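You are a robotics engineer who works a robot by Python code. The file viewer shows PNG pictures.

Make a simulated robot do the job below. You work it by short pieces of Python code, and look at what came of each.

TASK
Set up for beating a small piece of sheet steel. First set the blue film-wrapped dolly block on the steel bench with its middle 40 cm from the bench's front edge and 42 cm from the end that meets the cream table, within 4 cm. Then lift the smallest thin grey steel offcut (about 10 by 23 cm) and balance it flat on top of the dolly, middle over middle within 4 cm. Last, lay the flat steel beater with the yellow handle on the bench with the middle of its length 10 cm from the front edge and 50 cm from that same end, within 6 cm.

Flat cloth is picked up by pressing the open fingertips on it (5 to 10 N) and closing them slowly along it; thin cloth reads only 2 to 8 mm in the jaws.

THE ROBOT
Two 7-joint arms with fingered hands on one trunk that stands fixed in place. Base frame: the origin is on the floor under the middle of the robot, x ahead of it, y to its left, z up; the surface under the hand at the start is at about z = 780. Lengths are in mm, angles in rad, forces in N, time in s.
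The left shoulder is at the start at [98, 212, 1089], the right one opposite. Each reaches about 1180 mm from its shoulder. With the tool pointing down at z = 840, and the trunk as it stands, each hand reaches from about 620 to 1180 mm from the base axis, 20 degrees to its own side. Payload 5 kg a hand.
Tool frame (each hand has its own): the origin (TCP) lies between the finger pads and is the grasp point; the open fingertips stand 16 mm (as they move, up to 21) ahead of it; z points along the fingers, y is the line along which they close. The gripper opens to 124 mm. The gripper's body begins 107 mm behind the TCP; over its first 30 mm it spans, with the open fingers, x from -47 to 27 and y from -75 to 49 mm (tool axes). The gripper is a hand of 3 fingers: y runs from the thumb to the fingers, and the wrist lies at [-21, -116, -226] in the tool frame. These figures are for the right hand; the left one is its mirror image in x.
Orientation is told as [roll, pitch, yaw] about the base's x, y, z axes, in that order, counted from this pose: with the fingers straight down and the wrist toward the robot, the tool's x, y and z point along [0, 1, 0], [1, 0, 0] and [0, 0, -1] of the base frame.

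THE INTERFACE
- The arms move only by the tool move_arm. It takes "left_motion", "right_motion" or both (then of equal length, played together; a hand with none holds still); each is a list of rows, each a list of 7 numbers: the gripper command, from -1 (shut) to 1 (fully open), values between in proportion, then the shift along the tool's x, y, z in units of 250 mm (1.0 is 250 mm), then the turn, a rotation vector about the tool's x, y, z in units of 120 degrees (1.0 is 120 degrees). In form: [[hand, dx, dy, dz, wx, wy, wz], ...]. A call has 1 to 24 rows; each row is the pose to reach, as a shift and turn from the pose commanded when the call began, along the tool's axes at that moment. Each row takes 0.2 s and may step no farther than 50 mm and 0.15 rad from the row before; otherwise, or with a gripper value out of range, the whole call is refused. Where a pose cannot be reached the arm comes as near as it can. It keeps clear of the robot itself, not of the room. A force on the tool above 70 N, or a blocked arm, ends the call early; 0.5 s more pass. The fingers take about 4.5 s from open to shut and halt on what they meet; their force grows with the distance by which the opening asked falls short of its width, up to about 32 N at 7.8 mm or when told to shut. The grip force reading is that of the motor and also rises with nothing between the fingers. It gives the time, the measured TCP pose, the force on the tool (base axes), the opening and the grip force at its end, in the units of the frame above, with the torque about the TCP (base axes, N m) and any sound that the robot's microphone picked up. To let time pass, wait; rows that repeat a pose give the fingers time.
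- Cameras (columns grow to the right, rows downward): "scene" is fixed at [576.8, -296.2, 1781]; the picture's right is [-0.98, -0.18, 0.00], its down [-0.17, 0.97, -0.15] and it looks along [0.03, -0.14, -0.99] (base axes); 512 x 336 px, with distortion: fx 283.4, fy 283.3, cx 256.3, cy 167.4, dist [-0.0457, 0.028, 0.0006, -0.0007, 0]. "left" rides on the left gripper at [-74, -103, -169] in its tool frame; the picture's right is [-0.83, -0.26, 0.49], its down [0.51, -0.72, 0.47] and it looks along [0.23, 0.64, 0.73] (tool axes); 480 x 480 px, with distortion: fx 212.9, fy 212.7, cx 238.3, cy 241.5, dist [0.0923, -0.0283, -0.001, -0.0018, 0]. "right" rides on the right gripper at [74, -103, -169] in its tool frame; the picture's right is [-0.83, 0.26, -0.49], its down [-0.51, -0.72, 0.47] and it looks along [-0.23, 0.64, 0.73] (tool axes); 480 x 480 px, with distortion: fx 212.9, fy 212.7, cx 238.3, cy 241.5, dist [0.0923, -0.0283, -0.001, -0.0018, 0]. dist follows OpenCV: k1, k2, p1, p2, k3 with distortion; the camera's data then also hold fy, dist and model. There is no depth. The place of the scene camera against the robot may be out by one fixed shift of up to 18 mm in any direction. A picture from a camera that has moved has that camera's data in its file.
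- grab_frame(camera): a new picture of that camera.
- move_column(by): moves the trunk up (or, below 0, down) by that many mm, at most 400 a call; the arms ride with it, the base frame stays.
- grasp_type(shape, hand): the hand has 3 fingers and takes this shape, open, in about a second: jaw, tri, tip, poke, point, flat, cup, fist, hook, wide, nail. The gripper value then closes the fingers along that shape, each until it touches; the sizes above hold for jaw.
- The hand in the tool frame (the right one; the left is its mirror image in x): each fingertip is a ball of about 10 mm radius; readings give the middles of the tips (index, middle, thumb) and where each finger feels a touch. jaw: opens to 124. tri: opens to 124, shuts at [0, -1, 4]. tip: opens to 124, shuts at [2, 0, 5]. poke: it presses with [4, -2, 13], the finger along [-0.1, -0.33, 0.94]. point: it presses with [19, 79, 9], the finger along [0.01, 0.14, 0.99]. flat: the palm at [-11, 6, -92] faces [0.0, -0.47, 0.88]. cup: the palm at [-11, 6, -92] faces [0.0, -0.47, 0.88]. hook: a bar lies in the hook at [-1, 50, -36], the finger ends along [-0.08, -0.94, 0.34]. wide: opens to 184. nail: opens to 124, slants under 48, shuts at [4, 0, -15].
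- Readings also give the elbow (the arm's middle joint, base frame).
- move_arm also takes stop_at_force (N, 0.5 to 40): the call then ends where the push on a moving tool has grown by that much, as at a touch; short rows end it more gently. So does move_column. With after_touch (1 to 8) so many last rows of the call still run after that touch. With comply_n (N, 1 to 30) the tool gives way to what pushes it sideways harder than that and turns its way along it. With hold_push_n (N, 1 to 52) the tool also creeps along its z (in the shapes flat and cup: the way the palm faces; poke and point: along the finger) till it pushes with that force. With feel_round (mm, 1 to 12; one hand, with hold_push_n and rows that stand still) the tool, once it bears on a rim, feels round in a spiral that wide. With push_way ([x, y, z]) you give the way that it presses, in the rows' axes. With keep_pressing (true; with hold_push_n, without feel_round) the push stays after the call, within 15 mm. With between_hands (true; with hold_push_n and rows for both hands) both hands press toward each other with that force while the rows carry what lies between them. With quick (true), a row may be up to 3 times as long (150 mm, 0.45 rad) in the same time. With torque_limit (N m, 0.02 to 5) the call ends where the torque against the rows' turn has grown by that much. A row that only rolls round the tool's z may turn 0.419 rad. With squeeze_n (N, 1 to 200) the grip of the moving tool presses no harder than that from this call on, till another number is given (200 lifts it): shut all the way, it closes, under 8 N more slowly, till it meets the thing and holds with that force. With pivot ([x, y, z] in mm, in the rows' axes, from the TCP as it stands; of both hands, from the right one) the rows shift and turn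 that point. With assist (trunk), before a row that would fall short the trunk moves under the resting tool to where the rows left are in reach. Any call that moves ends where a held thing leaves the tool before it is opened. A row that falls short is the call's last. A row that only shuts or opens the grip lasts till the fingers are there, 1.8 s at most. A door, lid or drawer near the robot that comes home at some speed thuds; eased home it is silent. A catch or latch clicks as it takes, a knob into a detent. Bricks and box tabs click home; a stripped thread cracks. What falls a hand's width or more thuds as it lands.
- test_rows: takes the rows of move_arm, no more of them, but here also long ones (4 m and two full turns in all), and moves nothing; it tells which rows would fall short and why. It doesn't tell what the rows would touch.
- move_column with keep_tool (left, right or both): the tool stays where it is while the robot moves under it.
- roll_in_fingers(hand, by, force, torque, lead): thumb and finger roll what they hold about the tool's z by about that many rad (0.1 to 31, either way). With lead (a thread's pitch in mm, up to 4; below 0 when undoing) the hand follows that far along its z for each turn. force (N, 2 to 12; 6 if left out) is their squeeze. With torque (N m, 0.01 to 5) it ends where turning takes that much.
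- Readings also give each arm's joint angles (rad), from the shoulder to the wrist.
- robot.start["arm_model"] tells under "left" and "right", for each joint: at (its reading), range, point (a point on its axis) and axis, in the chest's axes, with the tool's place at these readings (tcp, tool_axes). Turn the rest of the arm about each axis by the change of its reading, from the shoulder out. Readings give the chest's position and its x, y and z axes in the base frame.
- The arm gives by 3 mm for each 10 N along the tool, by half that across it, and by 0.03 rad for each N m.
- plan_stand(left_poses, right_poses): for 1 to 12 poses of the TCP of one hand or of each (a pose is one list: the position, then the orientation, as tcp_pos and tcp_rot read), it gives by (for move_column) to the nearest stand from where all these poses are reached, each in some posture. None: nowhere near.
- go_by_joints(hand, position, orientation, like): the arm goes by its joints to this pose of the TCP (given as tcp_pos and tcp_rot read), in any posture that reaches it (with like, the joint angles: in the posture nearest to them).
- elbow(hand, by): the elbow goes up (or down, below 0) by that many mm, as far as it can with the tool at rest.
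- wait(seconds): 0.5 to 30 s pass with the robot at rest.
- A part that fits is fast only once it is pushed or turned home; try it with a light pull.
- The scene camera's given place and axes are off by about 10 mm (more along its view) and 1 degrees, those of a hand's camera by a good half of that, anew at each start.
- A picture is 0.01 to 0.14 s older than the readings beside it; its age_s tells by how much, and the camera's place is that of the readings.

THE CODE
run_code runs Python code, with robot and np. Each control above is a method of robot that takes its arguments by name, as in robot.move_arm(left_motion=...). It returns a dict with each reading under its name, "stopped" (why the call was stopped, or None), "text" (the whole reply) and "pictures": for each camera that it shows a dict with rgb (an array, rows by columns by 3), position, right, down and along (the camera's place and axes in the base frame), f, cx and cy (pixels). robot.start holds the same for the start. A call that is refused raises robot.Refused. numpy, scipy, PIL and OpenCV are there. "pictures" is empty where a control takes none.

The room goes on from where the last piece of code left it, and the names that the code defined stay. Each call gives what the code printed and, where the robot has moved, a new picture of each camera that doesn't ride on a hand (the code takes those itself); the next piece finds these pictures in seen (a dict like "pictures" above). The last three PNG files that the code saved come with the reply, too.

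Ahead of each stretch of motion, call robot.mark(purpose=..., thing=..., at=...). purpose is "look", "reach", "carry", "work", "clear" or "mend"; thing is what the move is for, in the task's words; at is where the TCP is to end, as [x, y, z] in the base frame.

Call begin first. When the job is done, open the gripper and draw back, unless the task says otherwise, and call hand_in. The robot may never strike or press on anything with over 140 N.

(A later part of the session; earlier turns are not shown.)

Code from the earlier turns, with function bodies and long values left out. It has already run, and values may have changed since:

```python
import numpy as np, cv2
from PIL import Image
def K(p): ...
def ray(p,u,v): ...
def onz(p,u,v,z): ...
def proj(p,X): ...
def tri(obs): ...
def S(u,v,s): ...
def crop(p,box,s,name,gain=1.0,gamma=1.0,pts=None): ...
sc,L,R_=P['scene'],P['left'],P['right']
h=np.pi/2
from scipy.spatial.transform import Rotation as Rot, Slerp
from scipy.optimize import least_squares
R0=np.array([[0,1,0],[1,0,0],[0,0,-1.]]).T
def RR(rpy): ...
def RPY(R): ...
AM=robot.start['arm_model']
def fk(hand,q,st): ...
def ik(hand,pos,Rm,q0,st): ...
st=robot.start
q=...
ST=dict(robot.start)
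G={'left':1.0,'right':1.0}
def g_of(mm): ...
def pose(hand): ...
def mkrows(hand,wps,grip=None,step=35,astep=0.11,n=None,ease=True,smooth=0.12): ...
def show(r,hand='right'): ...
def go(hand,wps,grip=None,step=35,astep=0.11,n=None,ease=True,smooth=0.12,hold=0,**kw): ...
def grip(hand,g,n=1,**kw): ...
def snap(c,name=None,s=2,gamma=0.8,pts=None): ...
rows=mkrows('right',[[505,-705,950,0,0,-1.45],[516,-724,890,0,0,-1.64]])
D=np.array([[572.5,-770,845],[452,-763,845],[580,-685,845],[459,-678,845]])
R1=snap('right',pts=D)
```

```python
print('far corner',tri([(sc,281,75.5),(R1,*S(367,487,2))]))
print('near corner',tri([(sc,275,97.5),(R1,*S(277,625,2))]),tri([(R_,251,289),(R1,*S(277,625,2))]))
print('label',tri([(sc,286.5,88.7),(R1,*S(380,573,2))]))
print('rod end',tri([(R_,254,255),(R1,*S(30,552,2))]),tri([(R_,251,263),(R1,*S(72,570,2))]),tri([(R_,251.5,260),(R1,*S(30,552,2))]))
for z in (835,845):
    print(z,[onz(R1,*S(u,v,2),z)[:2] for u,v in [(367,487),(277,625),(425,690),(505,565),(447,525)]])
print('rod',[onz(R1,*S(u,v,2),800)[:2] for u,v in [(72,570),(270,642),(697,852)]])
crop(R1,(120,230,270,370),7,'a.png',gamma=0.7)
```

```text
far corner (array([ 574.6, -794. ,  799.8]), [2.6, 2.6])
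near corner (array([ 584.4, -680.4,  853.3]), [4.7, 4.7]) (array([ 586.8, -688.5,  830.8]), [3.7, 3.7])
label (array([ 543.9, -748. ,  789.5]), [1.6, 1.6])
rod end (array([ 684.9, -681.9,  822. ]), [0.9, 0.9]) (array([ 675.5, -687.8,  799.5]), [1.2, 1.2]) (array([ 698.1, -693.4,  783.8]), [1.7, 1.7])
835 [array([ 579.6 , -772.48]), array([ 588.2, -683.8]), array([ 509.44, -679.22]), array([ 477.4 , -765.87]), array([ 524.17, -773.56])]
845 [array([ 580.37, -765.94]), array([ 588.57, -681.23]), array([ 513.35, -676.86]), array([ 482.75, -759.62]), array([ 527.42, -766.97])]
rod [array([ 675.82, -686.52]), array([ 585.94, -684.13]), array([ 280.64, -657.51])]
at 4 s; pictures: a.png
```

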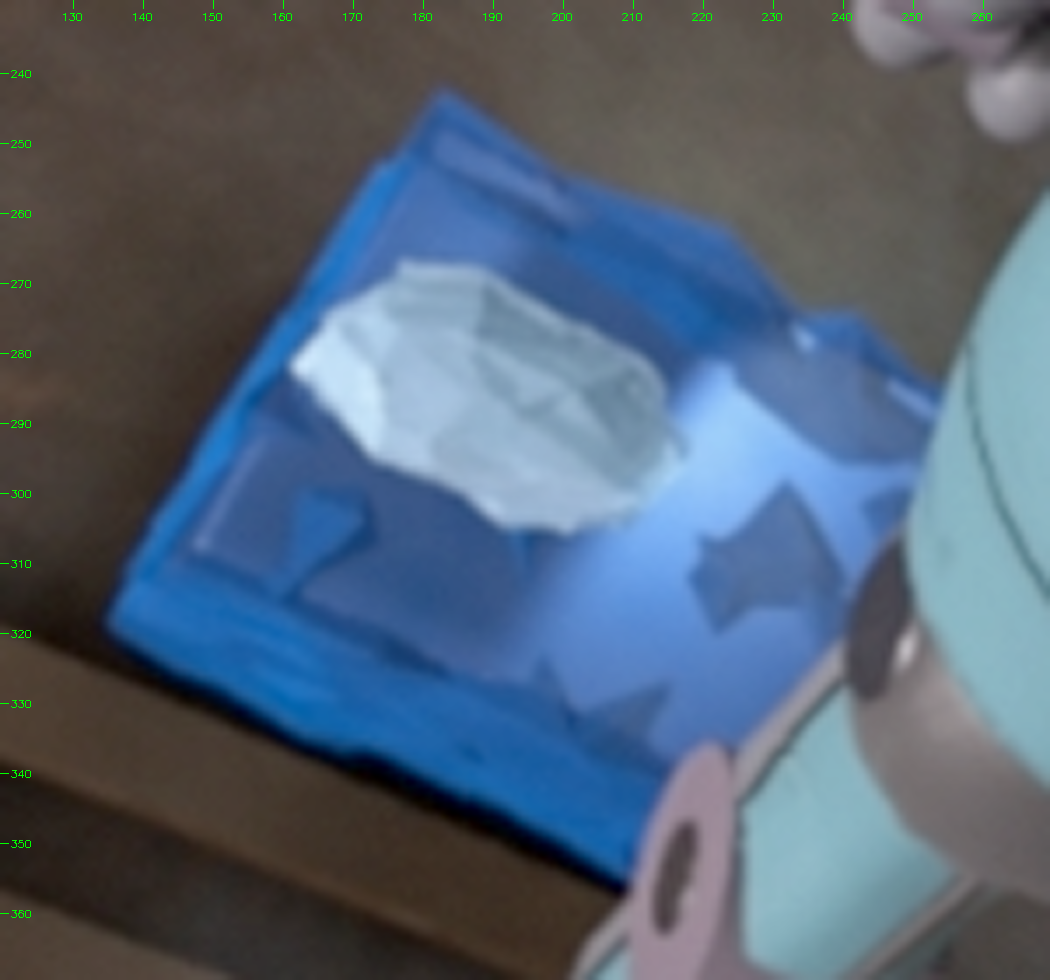

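```python
def box(c,l,w,z0,z1,a):
    ux=np.array([np.cos(a),np.sin(a)]);uy=np.array([-ux[1],ux[0]])
    cs=[np.array(c)+sx*l/2*ux+sy*w/2*uy for sx,sy in[(1,1),(1,-1),(-1,-1),(-1,1)]]
    E=[]
    for i in range(4):
        for z in(z0,z1):E.append((np.r_[cs[i],z],np.r_[cs[(i+1)%4],z]))
        E.append((np.r_[cs[i],z0],np.r_[cs[i],z1]))
    return E
def ov(p,bx,s,E,gamma=0.7):
    x0,y0,x1,y1=bx
    a=((p['rgb'][y0:y1,x0:x1]/255.)**gamma*255).astype(np.uint8);a=cv2.resize(a,None,fx=s,fy=s,interpolation=cv2.INTER_CUBIC)
    for A,B in E:
        q=proj(p,np.linspace(A,B,8));q=((q-[x0,y0]+.5)*s).astype(np.int32);cv2.polylines(a,[q],False,(255,255,0),1)
    return a
print(tri([(R_,251,289),(R1,144,311)]),tri([(R_,243,293),(R1,135,319)]))
ims=[]
for z1,c in[(825,(516,-735)),(840,(520,-728))]:
    E=box(c,122,86,783,z1,-0.07)
    ims.append(np.hstack([ov(sc,(265,65,325,125),8,E),ov(R_,(190,275,310,395),4,E),ov(R1,(125,225,285,385),3,E)]))
Image.fromarray(np.vstack(ims)).save('a.png')
p0,Ra=pose('right')
tips=np.array(ST['right_fingertips'])@Ra.T+p0
print(proj(R1,tips))
crop(R1,(185,190,305,410),5,'b.png',pts=proj(R1,tips))
```

```text
(array([ 583.6, -688.2,  835.3]), [1.9, 1.9]) (array([ 585.8, -687.9,  799.2]), [2.1, 2.1])
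[[250.31 231.91]
 [266.01 241.63]
 [217.85 370.25]]
at 4 s; pictures: a.png, b.png
```

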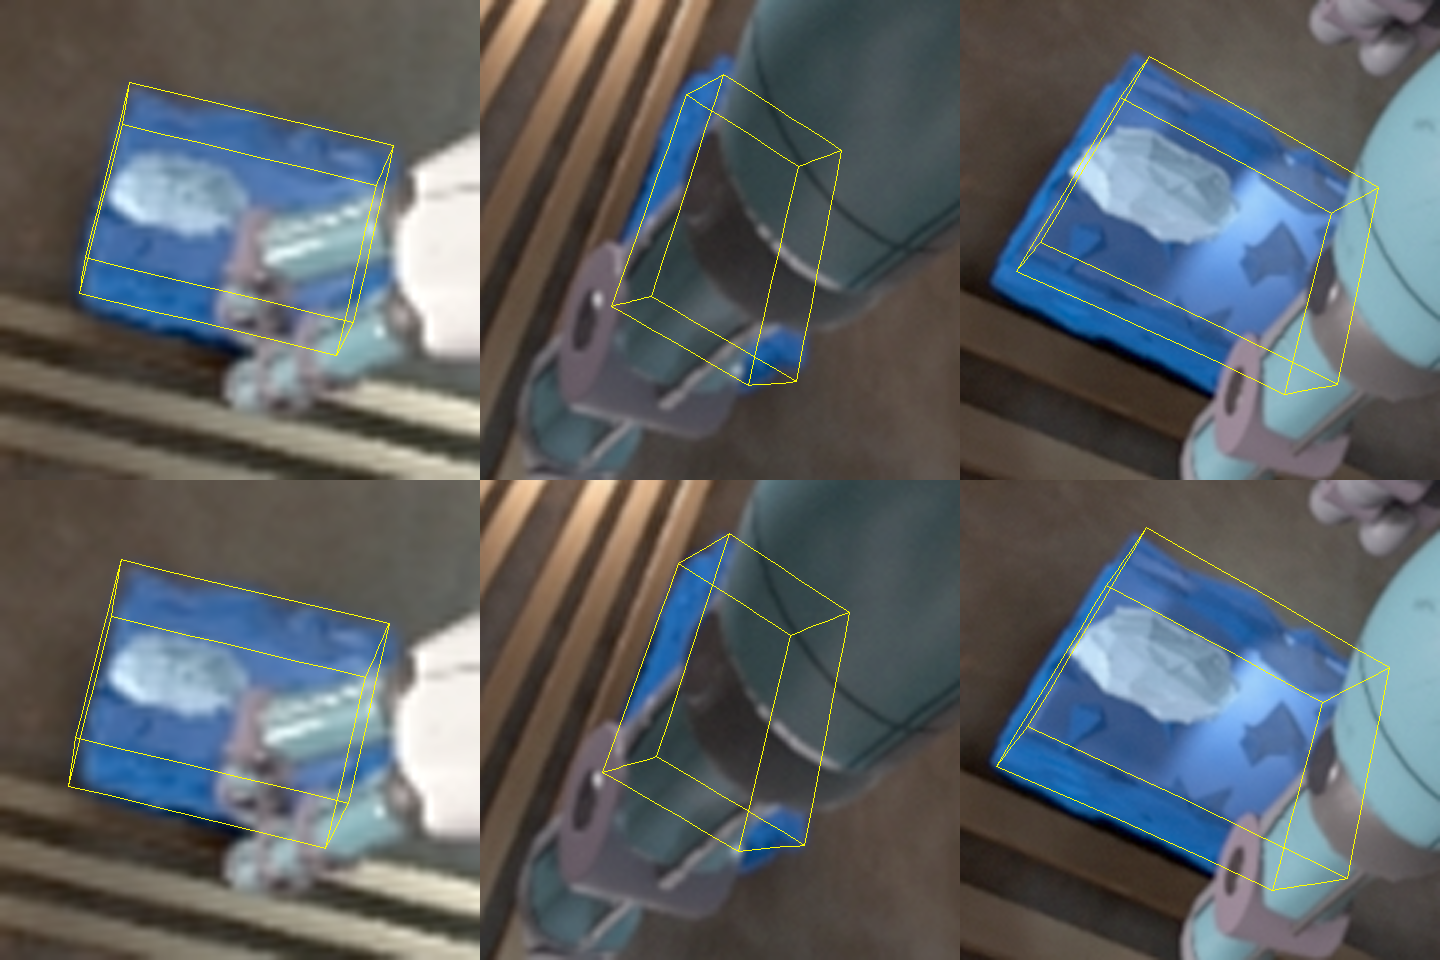

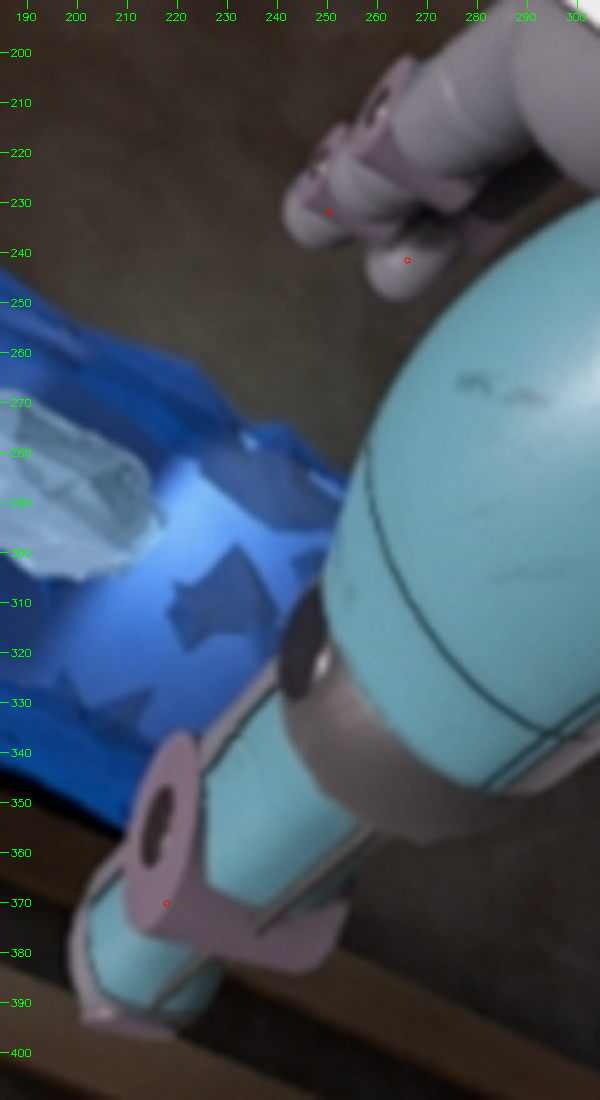

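```python
robot.mark(purpose='reach',thing='blue film-wrapped dolly block',at=[519,-729,826])
r=go('right',[[519,-729,826,0,0,-1.64]],step=16,grip=g_of(115))
r=grip('right',-1,1)
R2=snap('right')
```

```text
t 5.5 stopped None
{'tcp_pos': [519.3, -729.0, 828.0], 'tcp_rot': [0.004, 0.001, -1.645], 'force': [-0.3, -0.6, -0.1], 'wrist_torque': [0.02, -0.05, 0.0], 'finger_gap': 115.9, 'grip_force': 0.1, 'shape': 'jaw', 'fingertips': [[8.1, 62.3, 6.6], [-15.9, 67.1, 4.9], [0.8, -67.9, 3.2]], 'joint angles': [-0.017, 1.349, 0.712, 1.962, 0.791, -1.852, 1.761], 'elbow': [72.0, -685.1, 1004.3], "joints allow a turn about the tool's z of": [1.222, -4.538]}
{'trunk travel left (down, up)': [-278.0, 286.0], 'chest position': [83.0, 0.2, 1099.4]}
t 7.6 stopped None
{'tcp_pos': [519.1, -727.7, 826.9], 'tcp_rot': [0.006, 0.004, -1.643], 'force': [-2.2, 2.9, -0.7], 'mean force': [-0.06, 0.9, 0.01], 'wrist_torque': [0.24, 0.01, -0.05], 'finger_gap': 90.0, 'grip_force': 31.4, 'shape': 'jaw', 'fingertips': [[8.2, 54.9, 8.0], [-14.9, 53.3, 5.7], [-0.5, -50.5, 4.5]], 'touch': [[8.6, 45.9, -11.0], [-17.1, 46.3, 5.3], [0.4, -41.8, 4.3]], 'joint angles': [-0.017, 1.347, 0.712, 1.965, 0.791, -1.85, 1.759], 'elbow': [71.4, -684.8, 1004.2], "joints allow a turn about the tool's z of": [1.222, -4.538]}
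{'trunk travel left (down, up)': [-278.0, 286.0], 'chest position': [82.8, 0.4, 1099.4]}
at 8 s; pictures: scene, right.png
```

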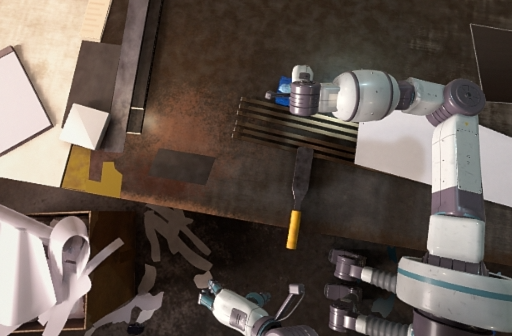

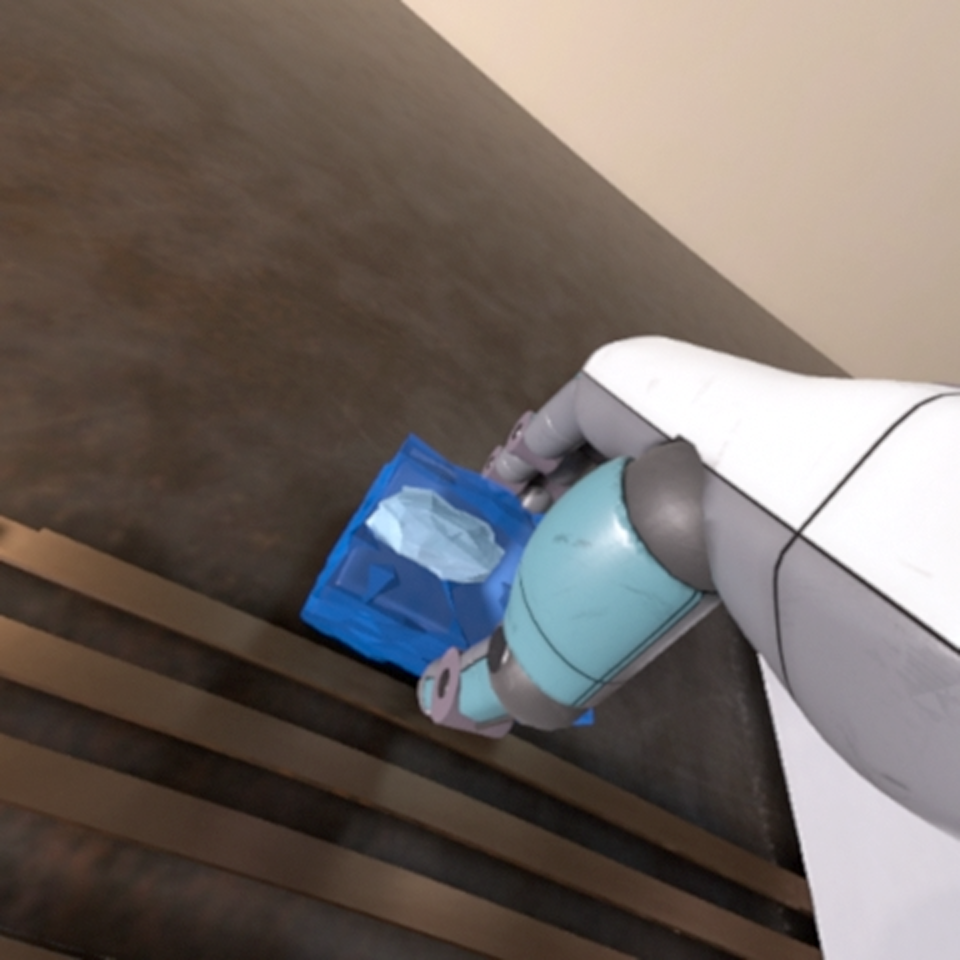

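```python
robot.mark(purpose='carry',thing='blue film-wrapped dolly block',at=[863,-652,827])
r=go('right',[[519,-731,875,0,0,-1.64]],step=12)
R3=snap('right')
```

```text
t 9.2 stopped stopped in row 7 (right hand): the held thing left the tool; the commanded pose is now the measured one
{'tcp_pos': [518.1, -731.5, 873.5], 'tcp_rot': [0.003, -0.006, -1.641], 'force': [-0.5, -0.3, 0.6], 'wrist_torque': [-0.02, -0.03, 0.01], 'finger_gap': 50.9, 'grip_force': 0.1, 'shape': 'jaw', 'fingertips': [[8.0, 56.1, 5.9], [-16.1, 32.9, 3.7], [1.2, -22.7, 3.7]], 'joint angles': [0.021, 1.36, 0.77, 1.965, 0.805, -1.923, 1.702], 'elbow': [78.2, -684.4, 1012.7], "joints allow a turn about the tool's z of": [0.349, -4.538]}
{'trunk travel left (down, up)': [-277.0, 286.0], 'chest position': [82.6, 0.6, 1099.5], 'stopped in row 7 (right hand)': 'the held thing left the tool; the commanded pose is now the measured one'}
at 9 s; pictures: scene, right.png
```

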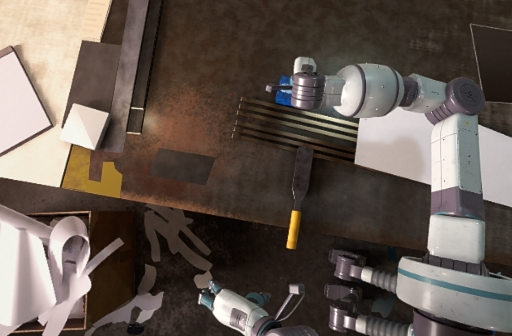

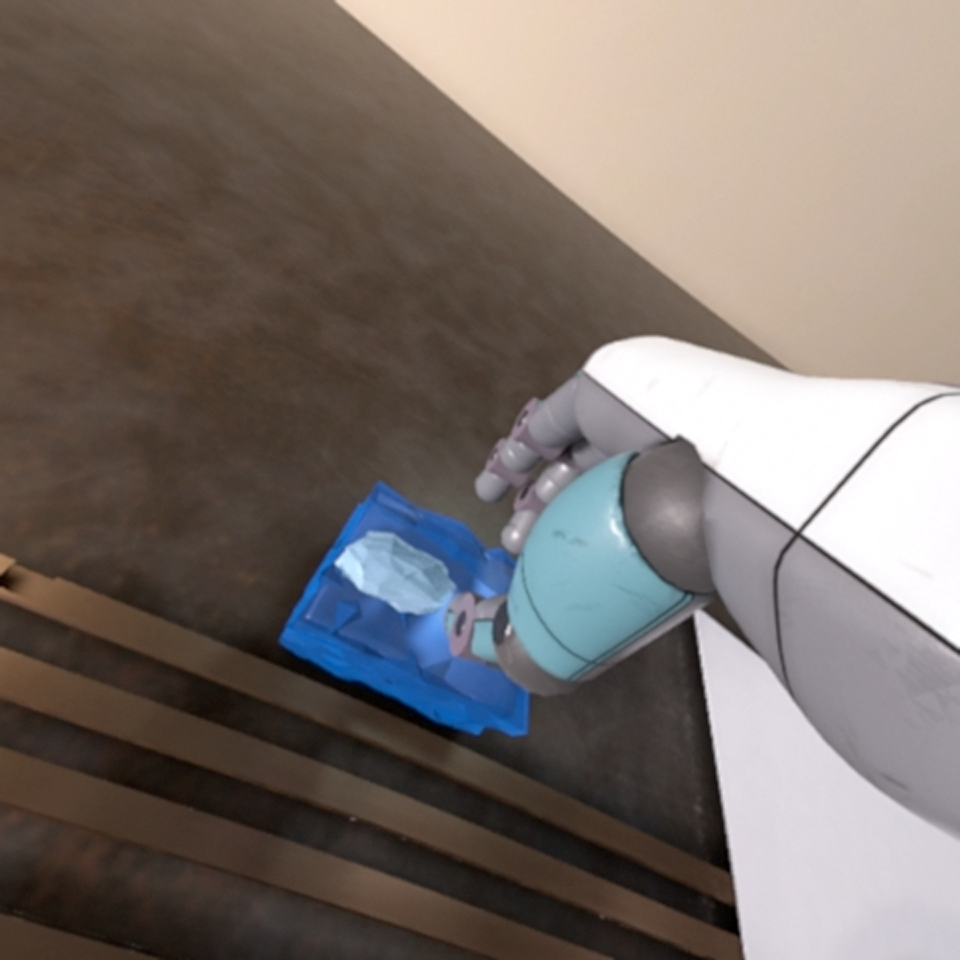

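```python
print(r['text'])
def ortho(p,x0,x1,y0,y1,z,res=0.4,gamma=0.7):
    xs=np.arange(x0,x1,res);ys=np.arange(y1,y0,-res)
    X,Y=np.meshgrid(xs,ys);Pn=np.c_[X.ravel(),Y.ravel(),np.full(X.size,z)]-p['position']
    c=Pn@np.array([p['right'],p['down'],p['along']]).T
    x=c[:,0]/c[:,2];y=c[:,1]/c[:,2];k1,k2,p1,p2,k3=p['dist'];r2=x*x+y*y;f=1+k1*r2+k2*r2*r2
    u=p['f']*(x*f+2*p1*x*y+p2*(r2+2*x*x))+p['cx'];v=p['fy']*(y*f+p1*(r2+2*y*y)+2*p2*x*y)+p['cy']
    u[(c[:,2]<=0)|(r2>3)]=-9
    a=((p['rgb']/255.)**gamma*255).astype(np.uint8)
    a=cv2.remap(a,u.reshape(X.shape).astype('f4'),v.reshape(X.shape).astype('f4'),cv2.INTER_CUBIC)
    sp=20 if res<0.6 else 50
    for x in range(int(np.ceil(x0/sp))*sp,int(x1),sp):
        U=int((x-x0)/res);cv2.putText(a,str(x),(U-12,12),0,0.35,(0,255,0),1)
        for y in range(int(np.ceil(y0/sp))*sp,int(y1),sp):
            V=int((y1-y)/res);cv2.circle(a,(U,V),1,(0,255,0),-1);cv2.putText(a,str(y),(0,V+4),0,0.35,(0,255,0),1)
    return a
print('label tip',tri([(R1,*S(324,564,2)),(R2,*S(366,521,2))]),tri([(R1,*S(324,564,2)),(R2,*S(366,521,2)),(R3,*S(335,561,2))]))
print('corner',tri([(R1,*S(367,487,2)),(R2,*S(412,433,2))]))
print('inner corner',tri([(R1,*S(296,615,2)),(R2,*S(335,582,2))]))
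o=[ortho(p,430,620,-800,-650,835) for p in (R1,R2,R3,sc)]
Image.fromarray(np.vstack([np.hstack(o[:2]),np.hstack(o[2:])])).save('a.png')
```

```text
time_s: 9.2
left_tcp_pos: [596.0, -78.9, 1029.0]
left_tcp_rot: [-0.001, -0.001, 0.0]
left_force: [-0.2, -0.2, 0.5]
left_wrist_torque: [0.04, 0.01, -0.02]
left_finger_gap: 123.9
left_grip_force: 0.1
left_shape: jaw
left_fingertips: [[-9.4, 70.7, 4.0], [15.9, 71.7, 4.9], [-0.9, -72.3, 2.0]]
left_joint angles: [2.185, 0.356, -1.152, 2.166, 1.107, -2.011, 1.569]
left_elbow: [558.9, 346.7, 1097.8]
right_tcp_pos: [518.1, -731.5, 873.5]
right_tcp_rot: [0.003, -0.006, -1.641]
right_force: [-0.5, -0.3, 0.6]
right_wrist_torque: [-0.02, -0.03, 0.01]
right_finger_gap: 50.9
right_grip_force: 0.1
right_shape: jaw
right_fingertips: [[8.0, 56.1, 5.9], [-16.1, 32.9, 3.7], [1.2, -22.7, 3.7]]
right_joint angles: [0.021, 1.36, 0.77, 1.965, 0.805, -1.923, 1.702]
right_elbow: [78.2, -684.4, 1012.7]
right joints allow a turn about the tool's z of: [0.349, -4.538]
trunk travel left (down, up): [-277.0, 286.0]
chest position: [82.6, 0.6, 1099.5]
chest axes: [[0.8086, -0.0002, -0.5884], [0.0, 1.0, -0.0004], [0.5884, 0.0003, 0.8086]]
stopped in row 7 (right hand): the held thing left the tool; the commanded pose is now the measured one
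label tip (array([ 583.3, -714.9,  844.1]), [0.8, 0.8]) (array([ 582., -721.,  834.]), [2.0, 1.0, 2.4])
corner (array([ 581.2, -764.3,  847.8]), [0.7, 0.7])
inner corner (array([ 583.9, -689. ,  841.7]), [0.8, 0.8])
at 9 s; pictures: a.png
```

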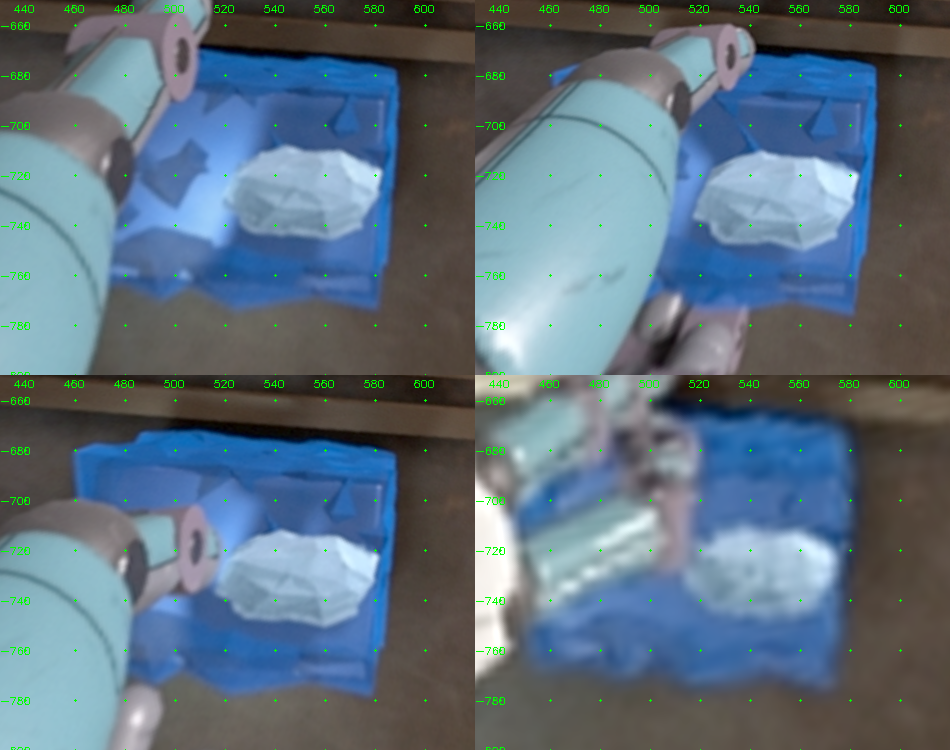

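```python
robot.mark(purpose='mend',thing='blue film-wrapped dolly block',at=[520,-729,819])
r=grip('right',g_of(112),1)
print(ST['right_finger_gap'])
if ST['right_finger_gap']<106: r=go('right',[[520,-729,866,0,0,-1.64]],n=3)
r=go('right',[[520,-729,819,0,0,-1.64]],step=14)
r=grip('right',-1,5)
R4=snap('right')
```

```text
t 10.7 stopped None
{'tcp_pos': [518.4, -731.7, 873.0], 'tcp_rot': [0.002, -0.006, -1.641], 'force': [-0.5, 0.0, 0.3], 'mean force': [-0.16, 0.25, -0.17], 'wrist_torque': [-0.01, 0.01, 0.02], 'finger_gap': 113.9, 'grip_force': 0.1, 'shape': 'jaw', 'fingertips': [[9.1, 65.4, 5.3], [-15.3, 66.3, 5.2], [0.1, -67.5, 4.2]], 'joint angles': [0.021, 1.36, 0.77, 1.965, 0.805, -1.923, 1.702], 'elbow': [78.2, -684.4, 1012.7], "joints allow a turn about the tool's z of": [0.349, -4.538]}
{'trunk travel left (down, up)': [-277.0, 286.0], 'chest position': [82.9, 0.2, 1099.4]}
113.9
t 12.3 stopped None
{'tcp_pos': [519.1, -729.6, 819.2], 'tcp_rot': [-0.001, 0.0, -1.641], 'force': [0.5, 0.5, -0.2], 'wrist_torque': [-0.04, -0.02, 0.0], 'finger_gap': 113.9, 'grip_force': 0.1, 'shape': 'jaw', 'fingertips': [[9.1, 65.4, 5.3], [-15.3, 66.3, 5.2], [0.0, -66.0, 4.2]], 'joint angles': [0.003, 1.344, 0.681, 1.958, 0.782, -1.843, 1.759], 'elbow': [71.5, -685.2, 1000.6], "joints allow a turn about the tool's z of": [1.222, -4.538]}
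{'trunk travel left (down, up)': [-277.0, 286.0], 'chest position': [82.9, 0.2, 1099.5]}
t 15.4 stopped None
{'tcp_pos': [519.2, -729.6, 818.8], 'tcp_rot': [-0.001, 0.002, -1.641], 'force': [-0.7, 0.9, -1.2], 'mean force': [0.04, -0.04, -0.06], 'wrist_torque': [0.13, 0.01, -0.01], 'finger_gap': 80.5, 'grip_force': 31.9, 'shape': 'jaw', 'fingertips': [[7.8, 54.3, 5.4], [-16.2, 53.6, 5.5], [0.1, -49.3, 3.7]], 'touch': [[7.2, 46.8, 5.2], [-16.2, 46.5, 4.7], [-0.2, -41.0, 4.2]], 'joint angles': [0.003, 1.344, 0.681, 1.958, 0.784, -1.843, 1.758], 'elbow': [71.5, -685.2, 1000.6], "joints allow a turn about the tool's z of": [1.222, -4.538]}
{'trunk travel left (down, up)': [-277.0, 286.0], 'chest position': [82.9, 0.2, 1099.4]}
at 15 s; pictures: scene, right.png
```

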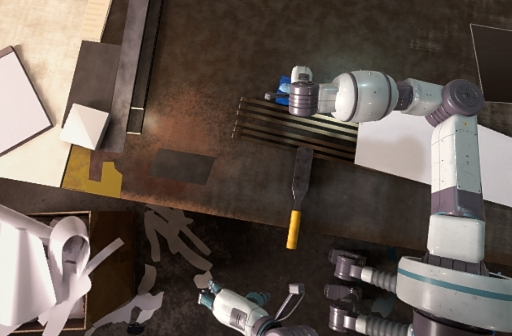

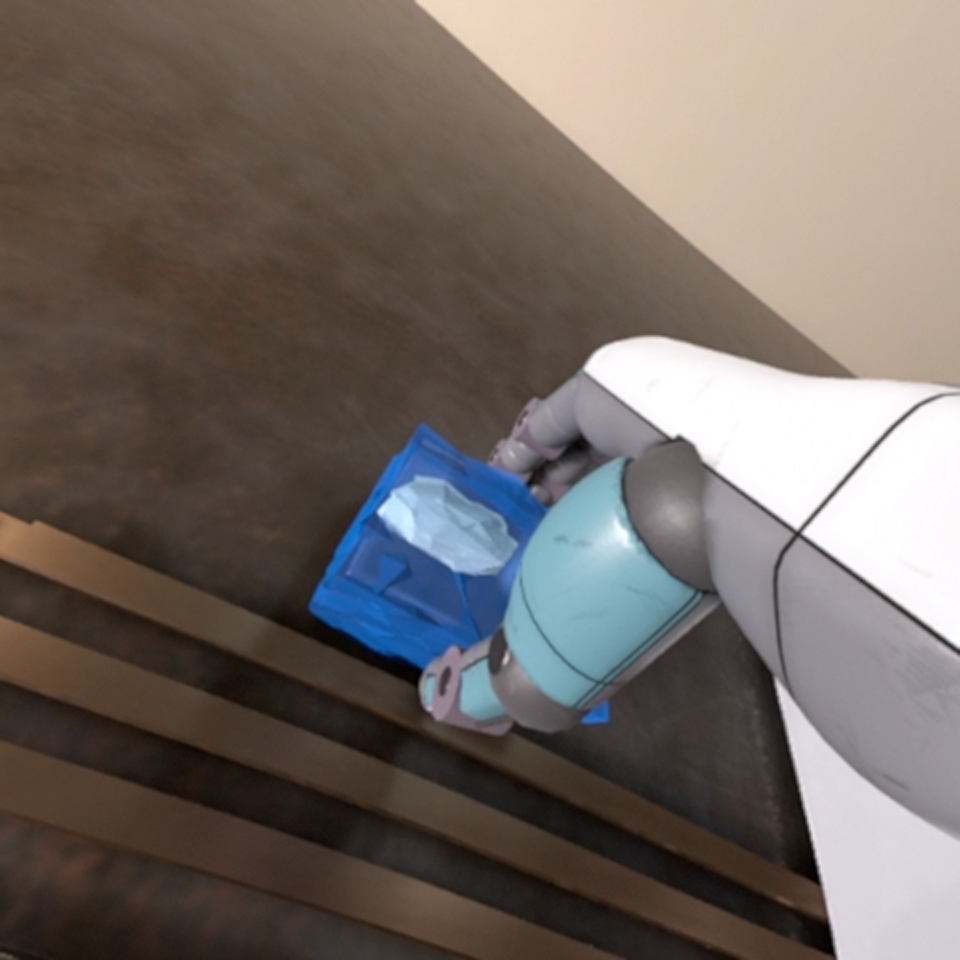

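```python
def rel(hand,d,n,rz=0.0,grip=None,hold=0,**kw):
    p0,Ra=pose(hand);g=G[hand] if grip is None else grip
    v=np.ones(n)
    if n>=6: v[0]=v[-1]=0.35; v[1]=v[-2]=0.75
    t=np.cumsum(v)/v.sum()
    rows=[[float(a) for a in [g,*(Ra.T@np.array(d,float)*ti/250),*(Ra.T@np.array([0,0,rz])*ti/(2*np.pi/3))]] for ti in t]
    rows+=[rows[-1]]*hold
    r=robot.move_arm(**{hand+'_motion':rows},**kw);G[hand]=g;show(r,hand);return r
robot.mark(purpose='carry',thing='blue film-wrapped dolly block',at=[863,-652,819])
r=rel('right',[0,0,9],4)
R5=snap('right')
```

```text
t 16.5 stopped None
{'tcp_pos': [519.2, -729.9, 819.6], 'tcp_rot': [-0.004, 0.005, -1.641], 'force': [-0.4, 2.2, -16.1], 'wrist_torque': [0.05, 0.03, -0.02], 'finger_gap': 80.2, 'grip_force': 32.1, 'shape': 'jaw', 'fingertips': [[7.8, 54.3, 5.4], [-16.2, 53.6, 5.5], [0.1, -49.3, 3.7]], 'touch': [[7.5, 46.9, 4.5], [-15.9, 47.0, 4.8], [0.1, -41.4, 4.1]], 'joint angles': [0.007, 1.344, 0.682, 1.96, 0.785, -1.85, 1.754], 'elbow': [68.9, -682.5, 1004.0], "joints allow a turn about the tool's z of": [1.222, -4.538]}
{'trunk travel left (down, up)': [-277.0, 286.0], 'chest position': [85.1, -0.8, 1099.7]}
at 16 s; pictures: scene, right.png
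```

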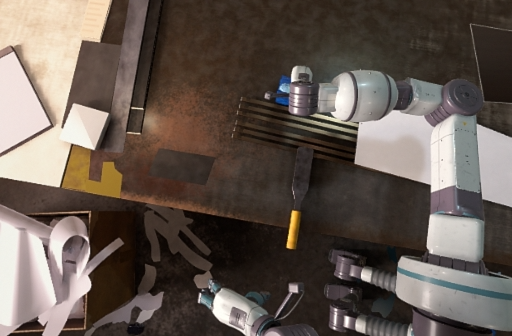

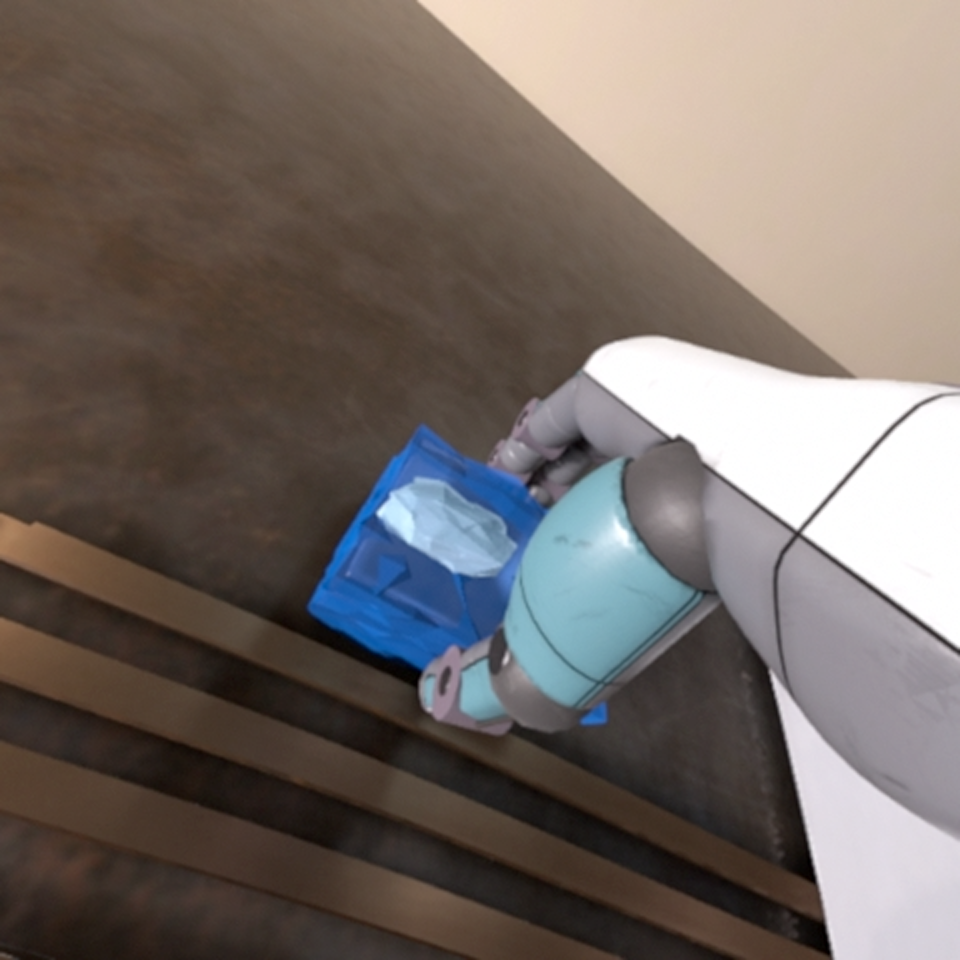

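```python
r=rel('right',[0,0,10],4)
R6=snap('right')
def slip(a,b,bx=(165,215,255,310)):
    x0,y0,x1,y1=bx
    A=cv2.cvtColor(a['rgb'],cv2.COLOR_RGB2GRAY);B=cv2.cvtColor(b['rgb'],cv2.COLOR_RGB2GRAY)
    pts=np.array([[[189,254]],[[210,239]],[[257,272]],[[211,213]],[[235,286]]],'f4')
    q,s,e=cv2.calcOpticalFlowPyrLK(A,B,pts,None,winSize=(15,15));print((q-pts).reshape(-1,2).round(1).tolist())
slip(R4,R5);slip(R4,R6)
```

```text
t 17.5 stopped None
{'tcp_pos': [518.9, -729.4, 825.4], 'tcp_rot': [-0.004, 0.002, -1.644], 'force': [-1.6, 1.4, -27.4], 'wrist_torque': [0.01, -0.02, -0.01], 'finger_gap': 80.1, 'grip_force': 31.9, 'shape': 'jaw', 'fingertips': [[8.0, 52.4, 5.1], [-16.2, 53.6, 5.5], [0.1, -49.3, 3.7]], 'touch': [[8.3, 47.6, 5.0], [-15.8, 46.9, 4.8], [-0.3, -42.1, 4.1]], 'joint angles': [0.014, 1.346, 0.691, 1.962, 0.785, -1.862, 1.747], 'elbow': [76.2, -683.1, 1004.0], "joints allow a turn about the tool's z of": [1.222, -4.538]}
{'trunk travel left (down, up)': [-277.0, 286.0], 'chest position': [84.0, -2.6, 1099.3]}
[[-0.30000001192092896, 0.6000000238418579], [-0.20000000298023224, 0.5], [-0.4000000059604645, 0.5], [-0.4000000059604645, 0.30000001192092896], [-0.20000000298023224, 0.800000011920929]]
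[[-2.299999952316284, 3.799999952316284], [-2.9000000953674316, 4.5], [-3.200000047683716, 4.300000190734863], [-2.200000047683716, 4.900000095367432], [-4.099999904632568, 3.0]]
at 18 s; pictures: scene, right.png
```

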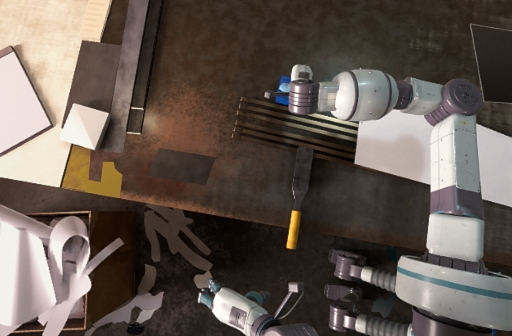

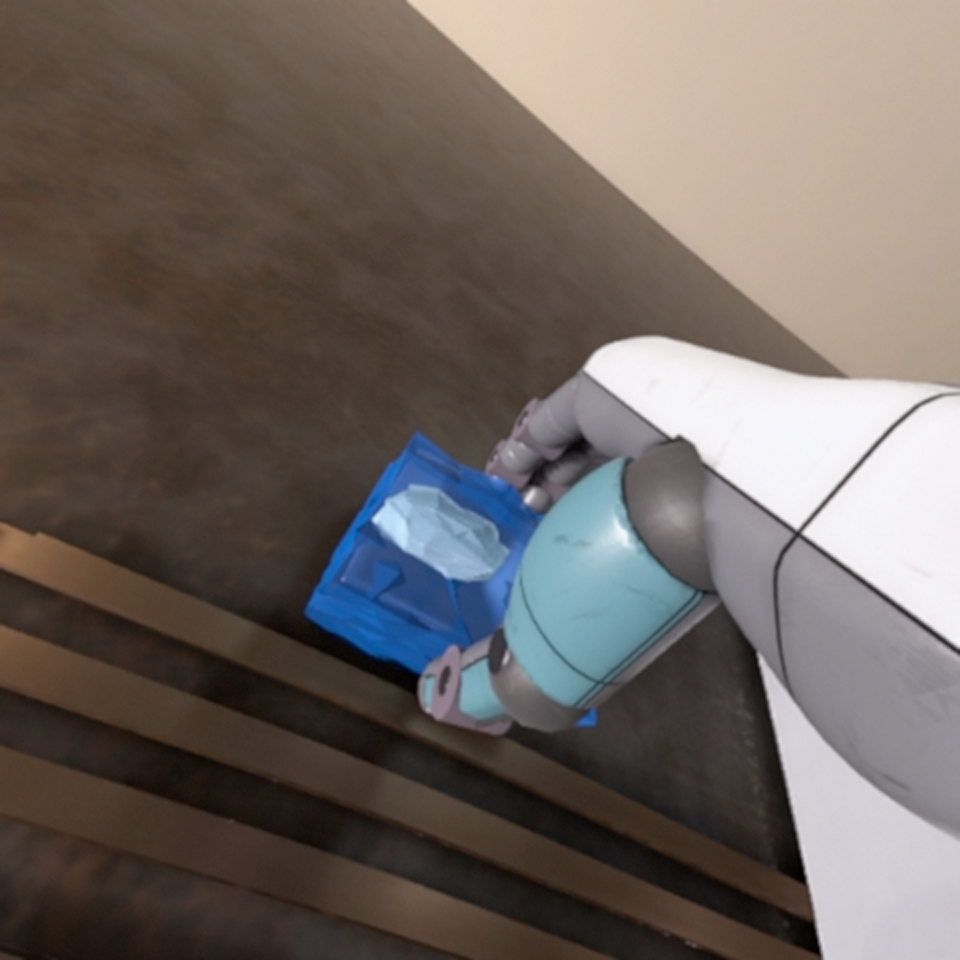

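```python
def relpath(hand,pts,n,hold=0,smooth=0.15,test=False,**kw):
    # pts: list of [dx,dy,dz,rz] from the commanded pose, base axes; tool taken as upright
    Ra=RR([0,0,ST[hand+'_tcp_rot'][2]]) if 'Rc' not in kw else kw.pop('Rc')
    X=np.array([[0,0,0,0]]+pts,float);d=np.maximum(np.linalg.norm(np.diff(X[:,:3],axis=0),axis=1),np.abs(np.diff(X[:,3]))*150)
    s=np.r_[0,np.cumsum(d)]/d.sum();u=np.linspace(0,1,401)
    X=np.array([np.interp(u,s,X[:,j]) for j in range(4)]).T;w=int(smooth*401)
    if w and len(pts)>1:
        Xp=np.r_[2*X[0]-X[w:0:-1],X,2*X[-1]-X[-2:-w-2:-1]];k=np.hanning(2*w+1);k/=k.sum()
        X=np.array([np.convolve(Xp[:,j],k,'valid') for j in range(4)]).T
    v=np.ones(n)
    if n>=6: v[0]=v[-1]=0.35; v[1]=v[-2]=0.75
    rows=[]
    for ti in np.cumsum(v)/v.sum():
        x=np.array([np.interp(ti,u,X[:,j]) for j in range(4)])
        rows.append([float(a) for a in [G[hand],*(Ra.T@x[:3]/250),*(Ra.T@np.array([0,0,x[3]])/(2*np.pi/3))]])
    rows+=[rows[-1]]*hold
    if test: print(robot.test_rows(**{hand+'_motion':rows})['text']);return
    r=robot.move_arm(**{hand+'_motion':rows},**kw);show(r,hand);return r
robot.mark(purpose='carry',thing='blue film-wrapped dolly block',at=[863,-652,825])
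r=relpath('right',[[0,-3,-9,0],[18,-28,-9,0],[85,-42,-9,0.04]],11)
R7=snap('right');slip(R6,R7)
relpath('right',[[190,0,0,0.03],[259,120,0,0.03]],20,test=True)
```

```text
t 20.1 stopped None
{'tcp_pos': [604.9, -770.7, 824.9], 'tcp_rot': [0.0, 0.001, -1.606], 'force': [-6.3, 2.0, -10.2], 'wrist_torque': [0.04, 0.05, -0.02], 'finger_gap': 79.2, 'grip_force': 31.6, 'shape': 'jaw', 'fingertips': [[6.7, 52.4, 5.2], [-16.5, 52.7, 4.9], [0.2, -49.9, 3.7]], 'touch': [[7.1, 45.5, 4.7], [-16.5, 46.2, 5.4], [-1.1, -43.2, 4.2]], 'joint angles': [0.0, 1.62, 0.515, 1.705, 0.965, -1.592, 1.798], 'elbow': [150.9, -689.6, 1101.6], "joints allow a turn about the tool's z of": [1.571, -4.189]}
{'trunk travel left (down, up)': [-277.0, 286.0], 'chest position': [83.3, -1.8, 1100.2]}
[[0.4000000059604645, 2.0], [0.20000000298023224, 2.0999999046325684], [2.700000047683716, -3.799999952316284], [3.799999952316284, 4.699999809265137], [0.699999988079071, 2.299999952316284]]
every row is in reach
right fingertips at the last pose, as now bent (base frame): [[870.0, -701.0, 823.0], [847.0, -702.0, 823.0], [862.0, -599.0, 824.0]]
at 20 s; pictures: scene, right.png
```

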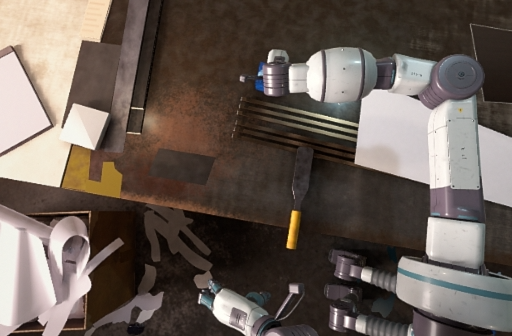

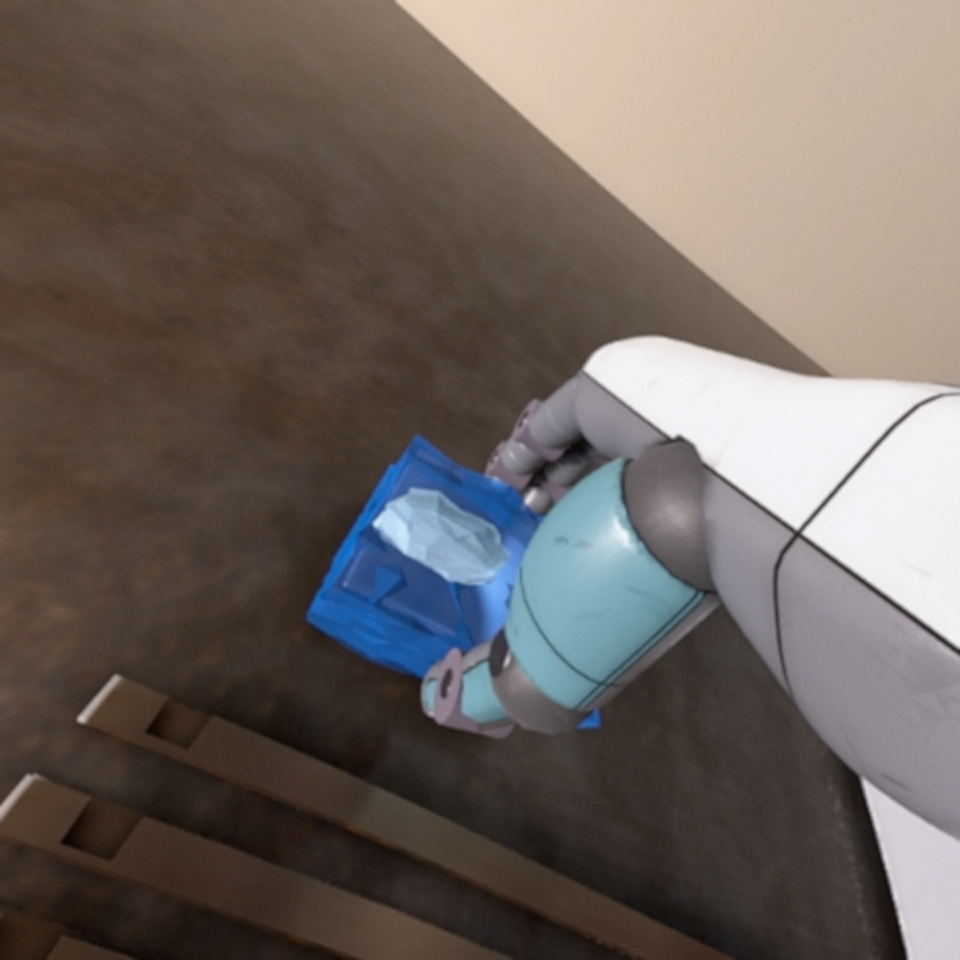

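```python
r=relpath('right',[[195,3,0,0.03],[259,120,-2,0.035]],22)
R8=snap('right');slip(R7,R8);S2=snap('scene',s=3)
```

```text
t 25.0 stopped None
{'tcp_pos': [865.7, -650.1, 823.7], 'tcp_rot': [-0.003, 0.002, -1.565], 'force': [-3.4, -5.5, -9.0], 'wrist_torque': [0.04, 0.05, 0.03], 'finger_gap': 77.2, 'grip_force': 31.8, 'shape': 'jaw', 'fingertips': [[7.9, 55.7, 4.5], [-15.4, 54.8, 5.2], [1.0, -47.0, 3.0]], 'touch': [[8.2, 48.6, 5.0], [-15.9, 48.6, 4.8], [1.2, -39.7, 3.4]], 'joint angles': [-0.538, 2.325, 0.688, 1.145, 1.429, -1.328, 1.878], 'elbow': [425.1, -546.6, 1199.4], "joints allow a turn about the tool's z of": [0.873, -2.618]}
{'trunk travel left (down, up)': [-277.0, 286.0], 'chest position': [82.4, -1.4, 1101.2]}
[[0.6000000238418579, -5.400000095367432], [0.6000000238418579, -4.5], [1.5, -6.099999904632568], [-51.29999923706055, -99.0999984741211], [13.800000190734863, 23.700000762939453]]
at 25 s; pictures: scene, right.png, scene.png
```

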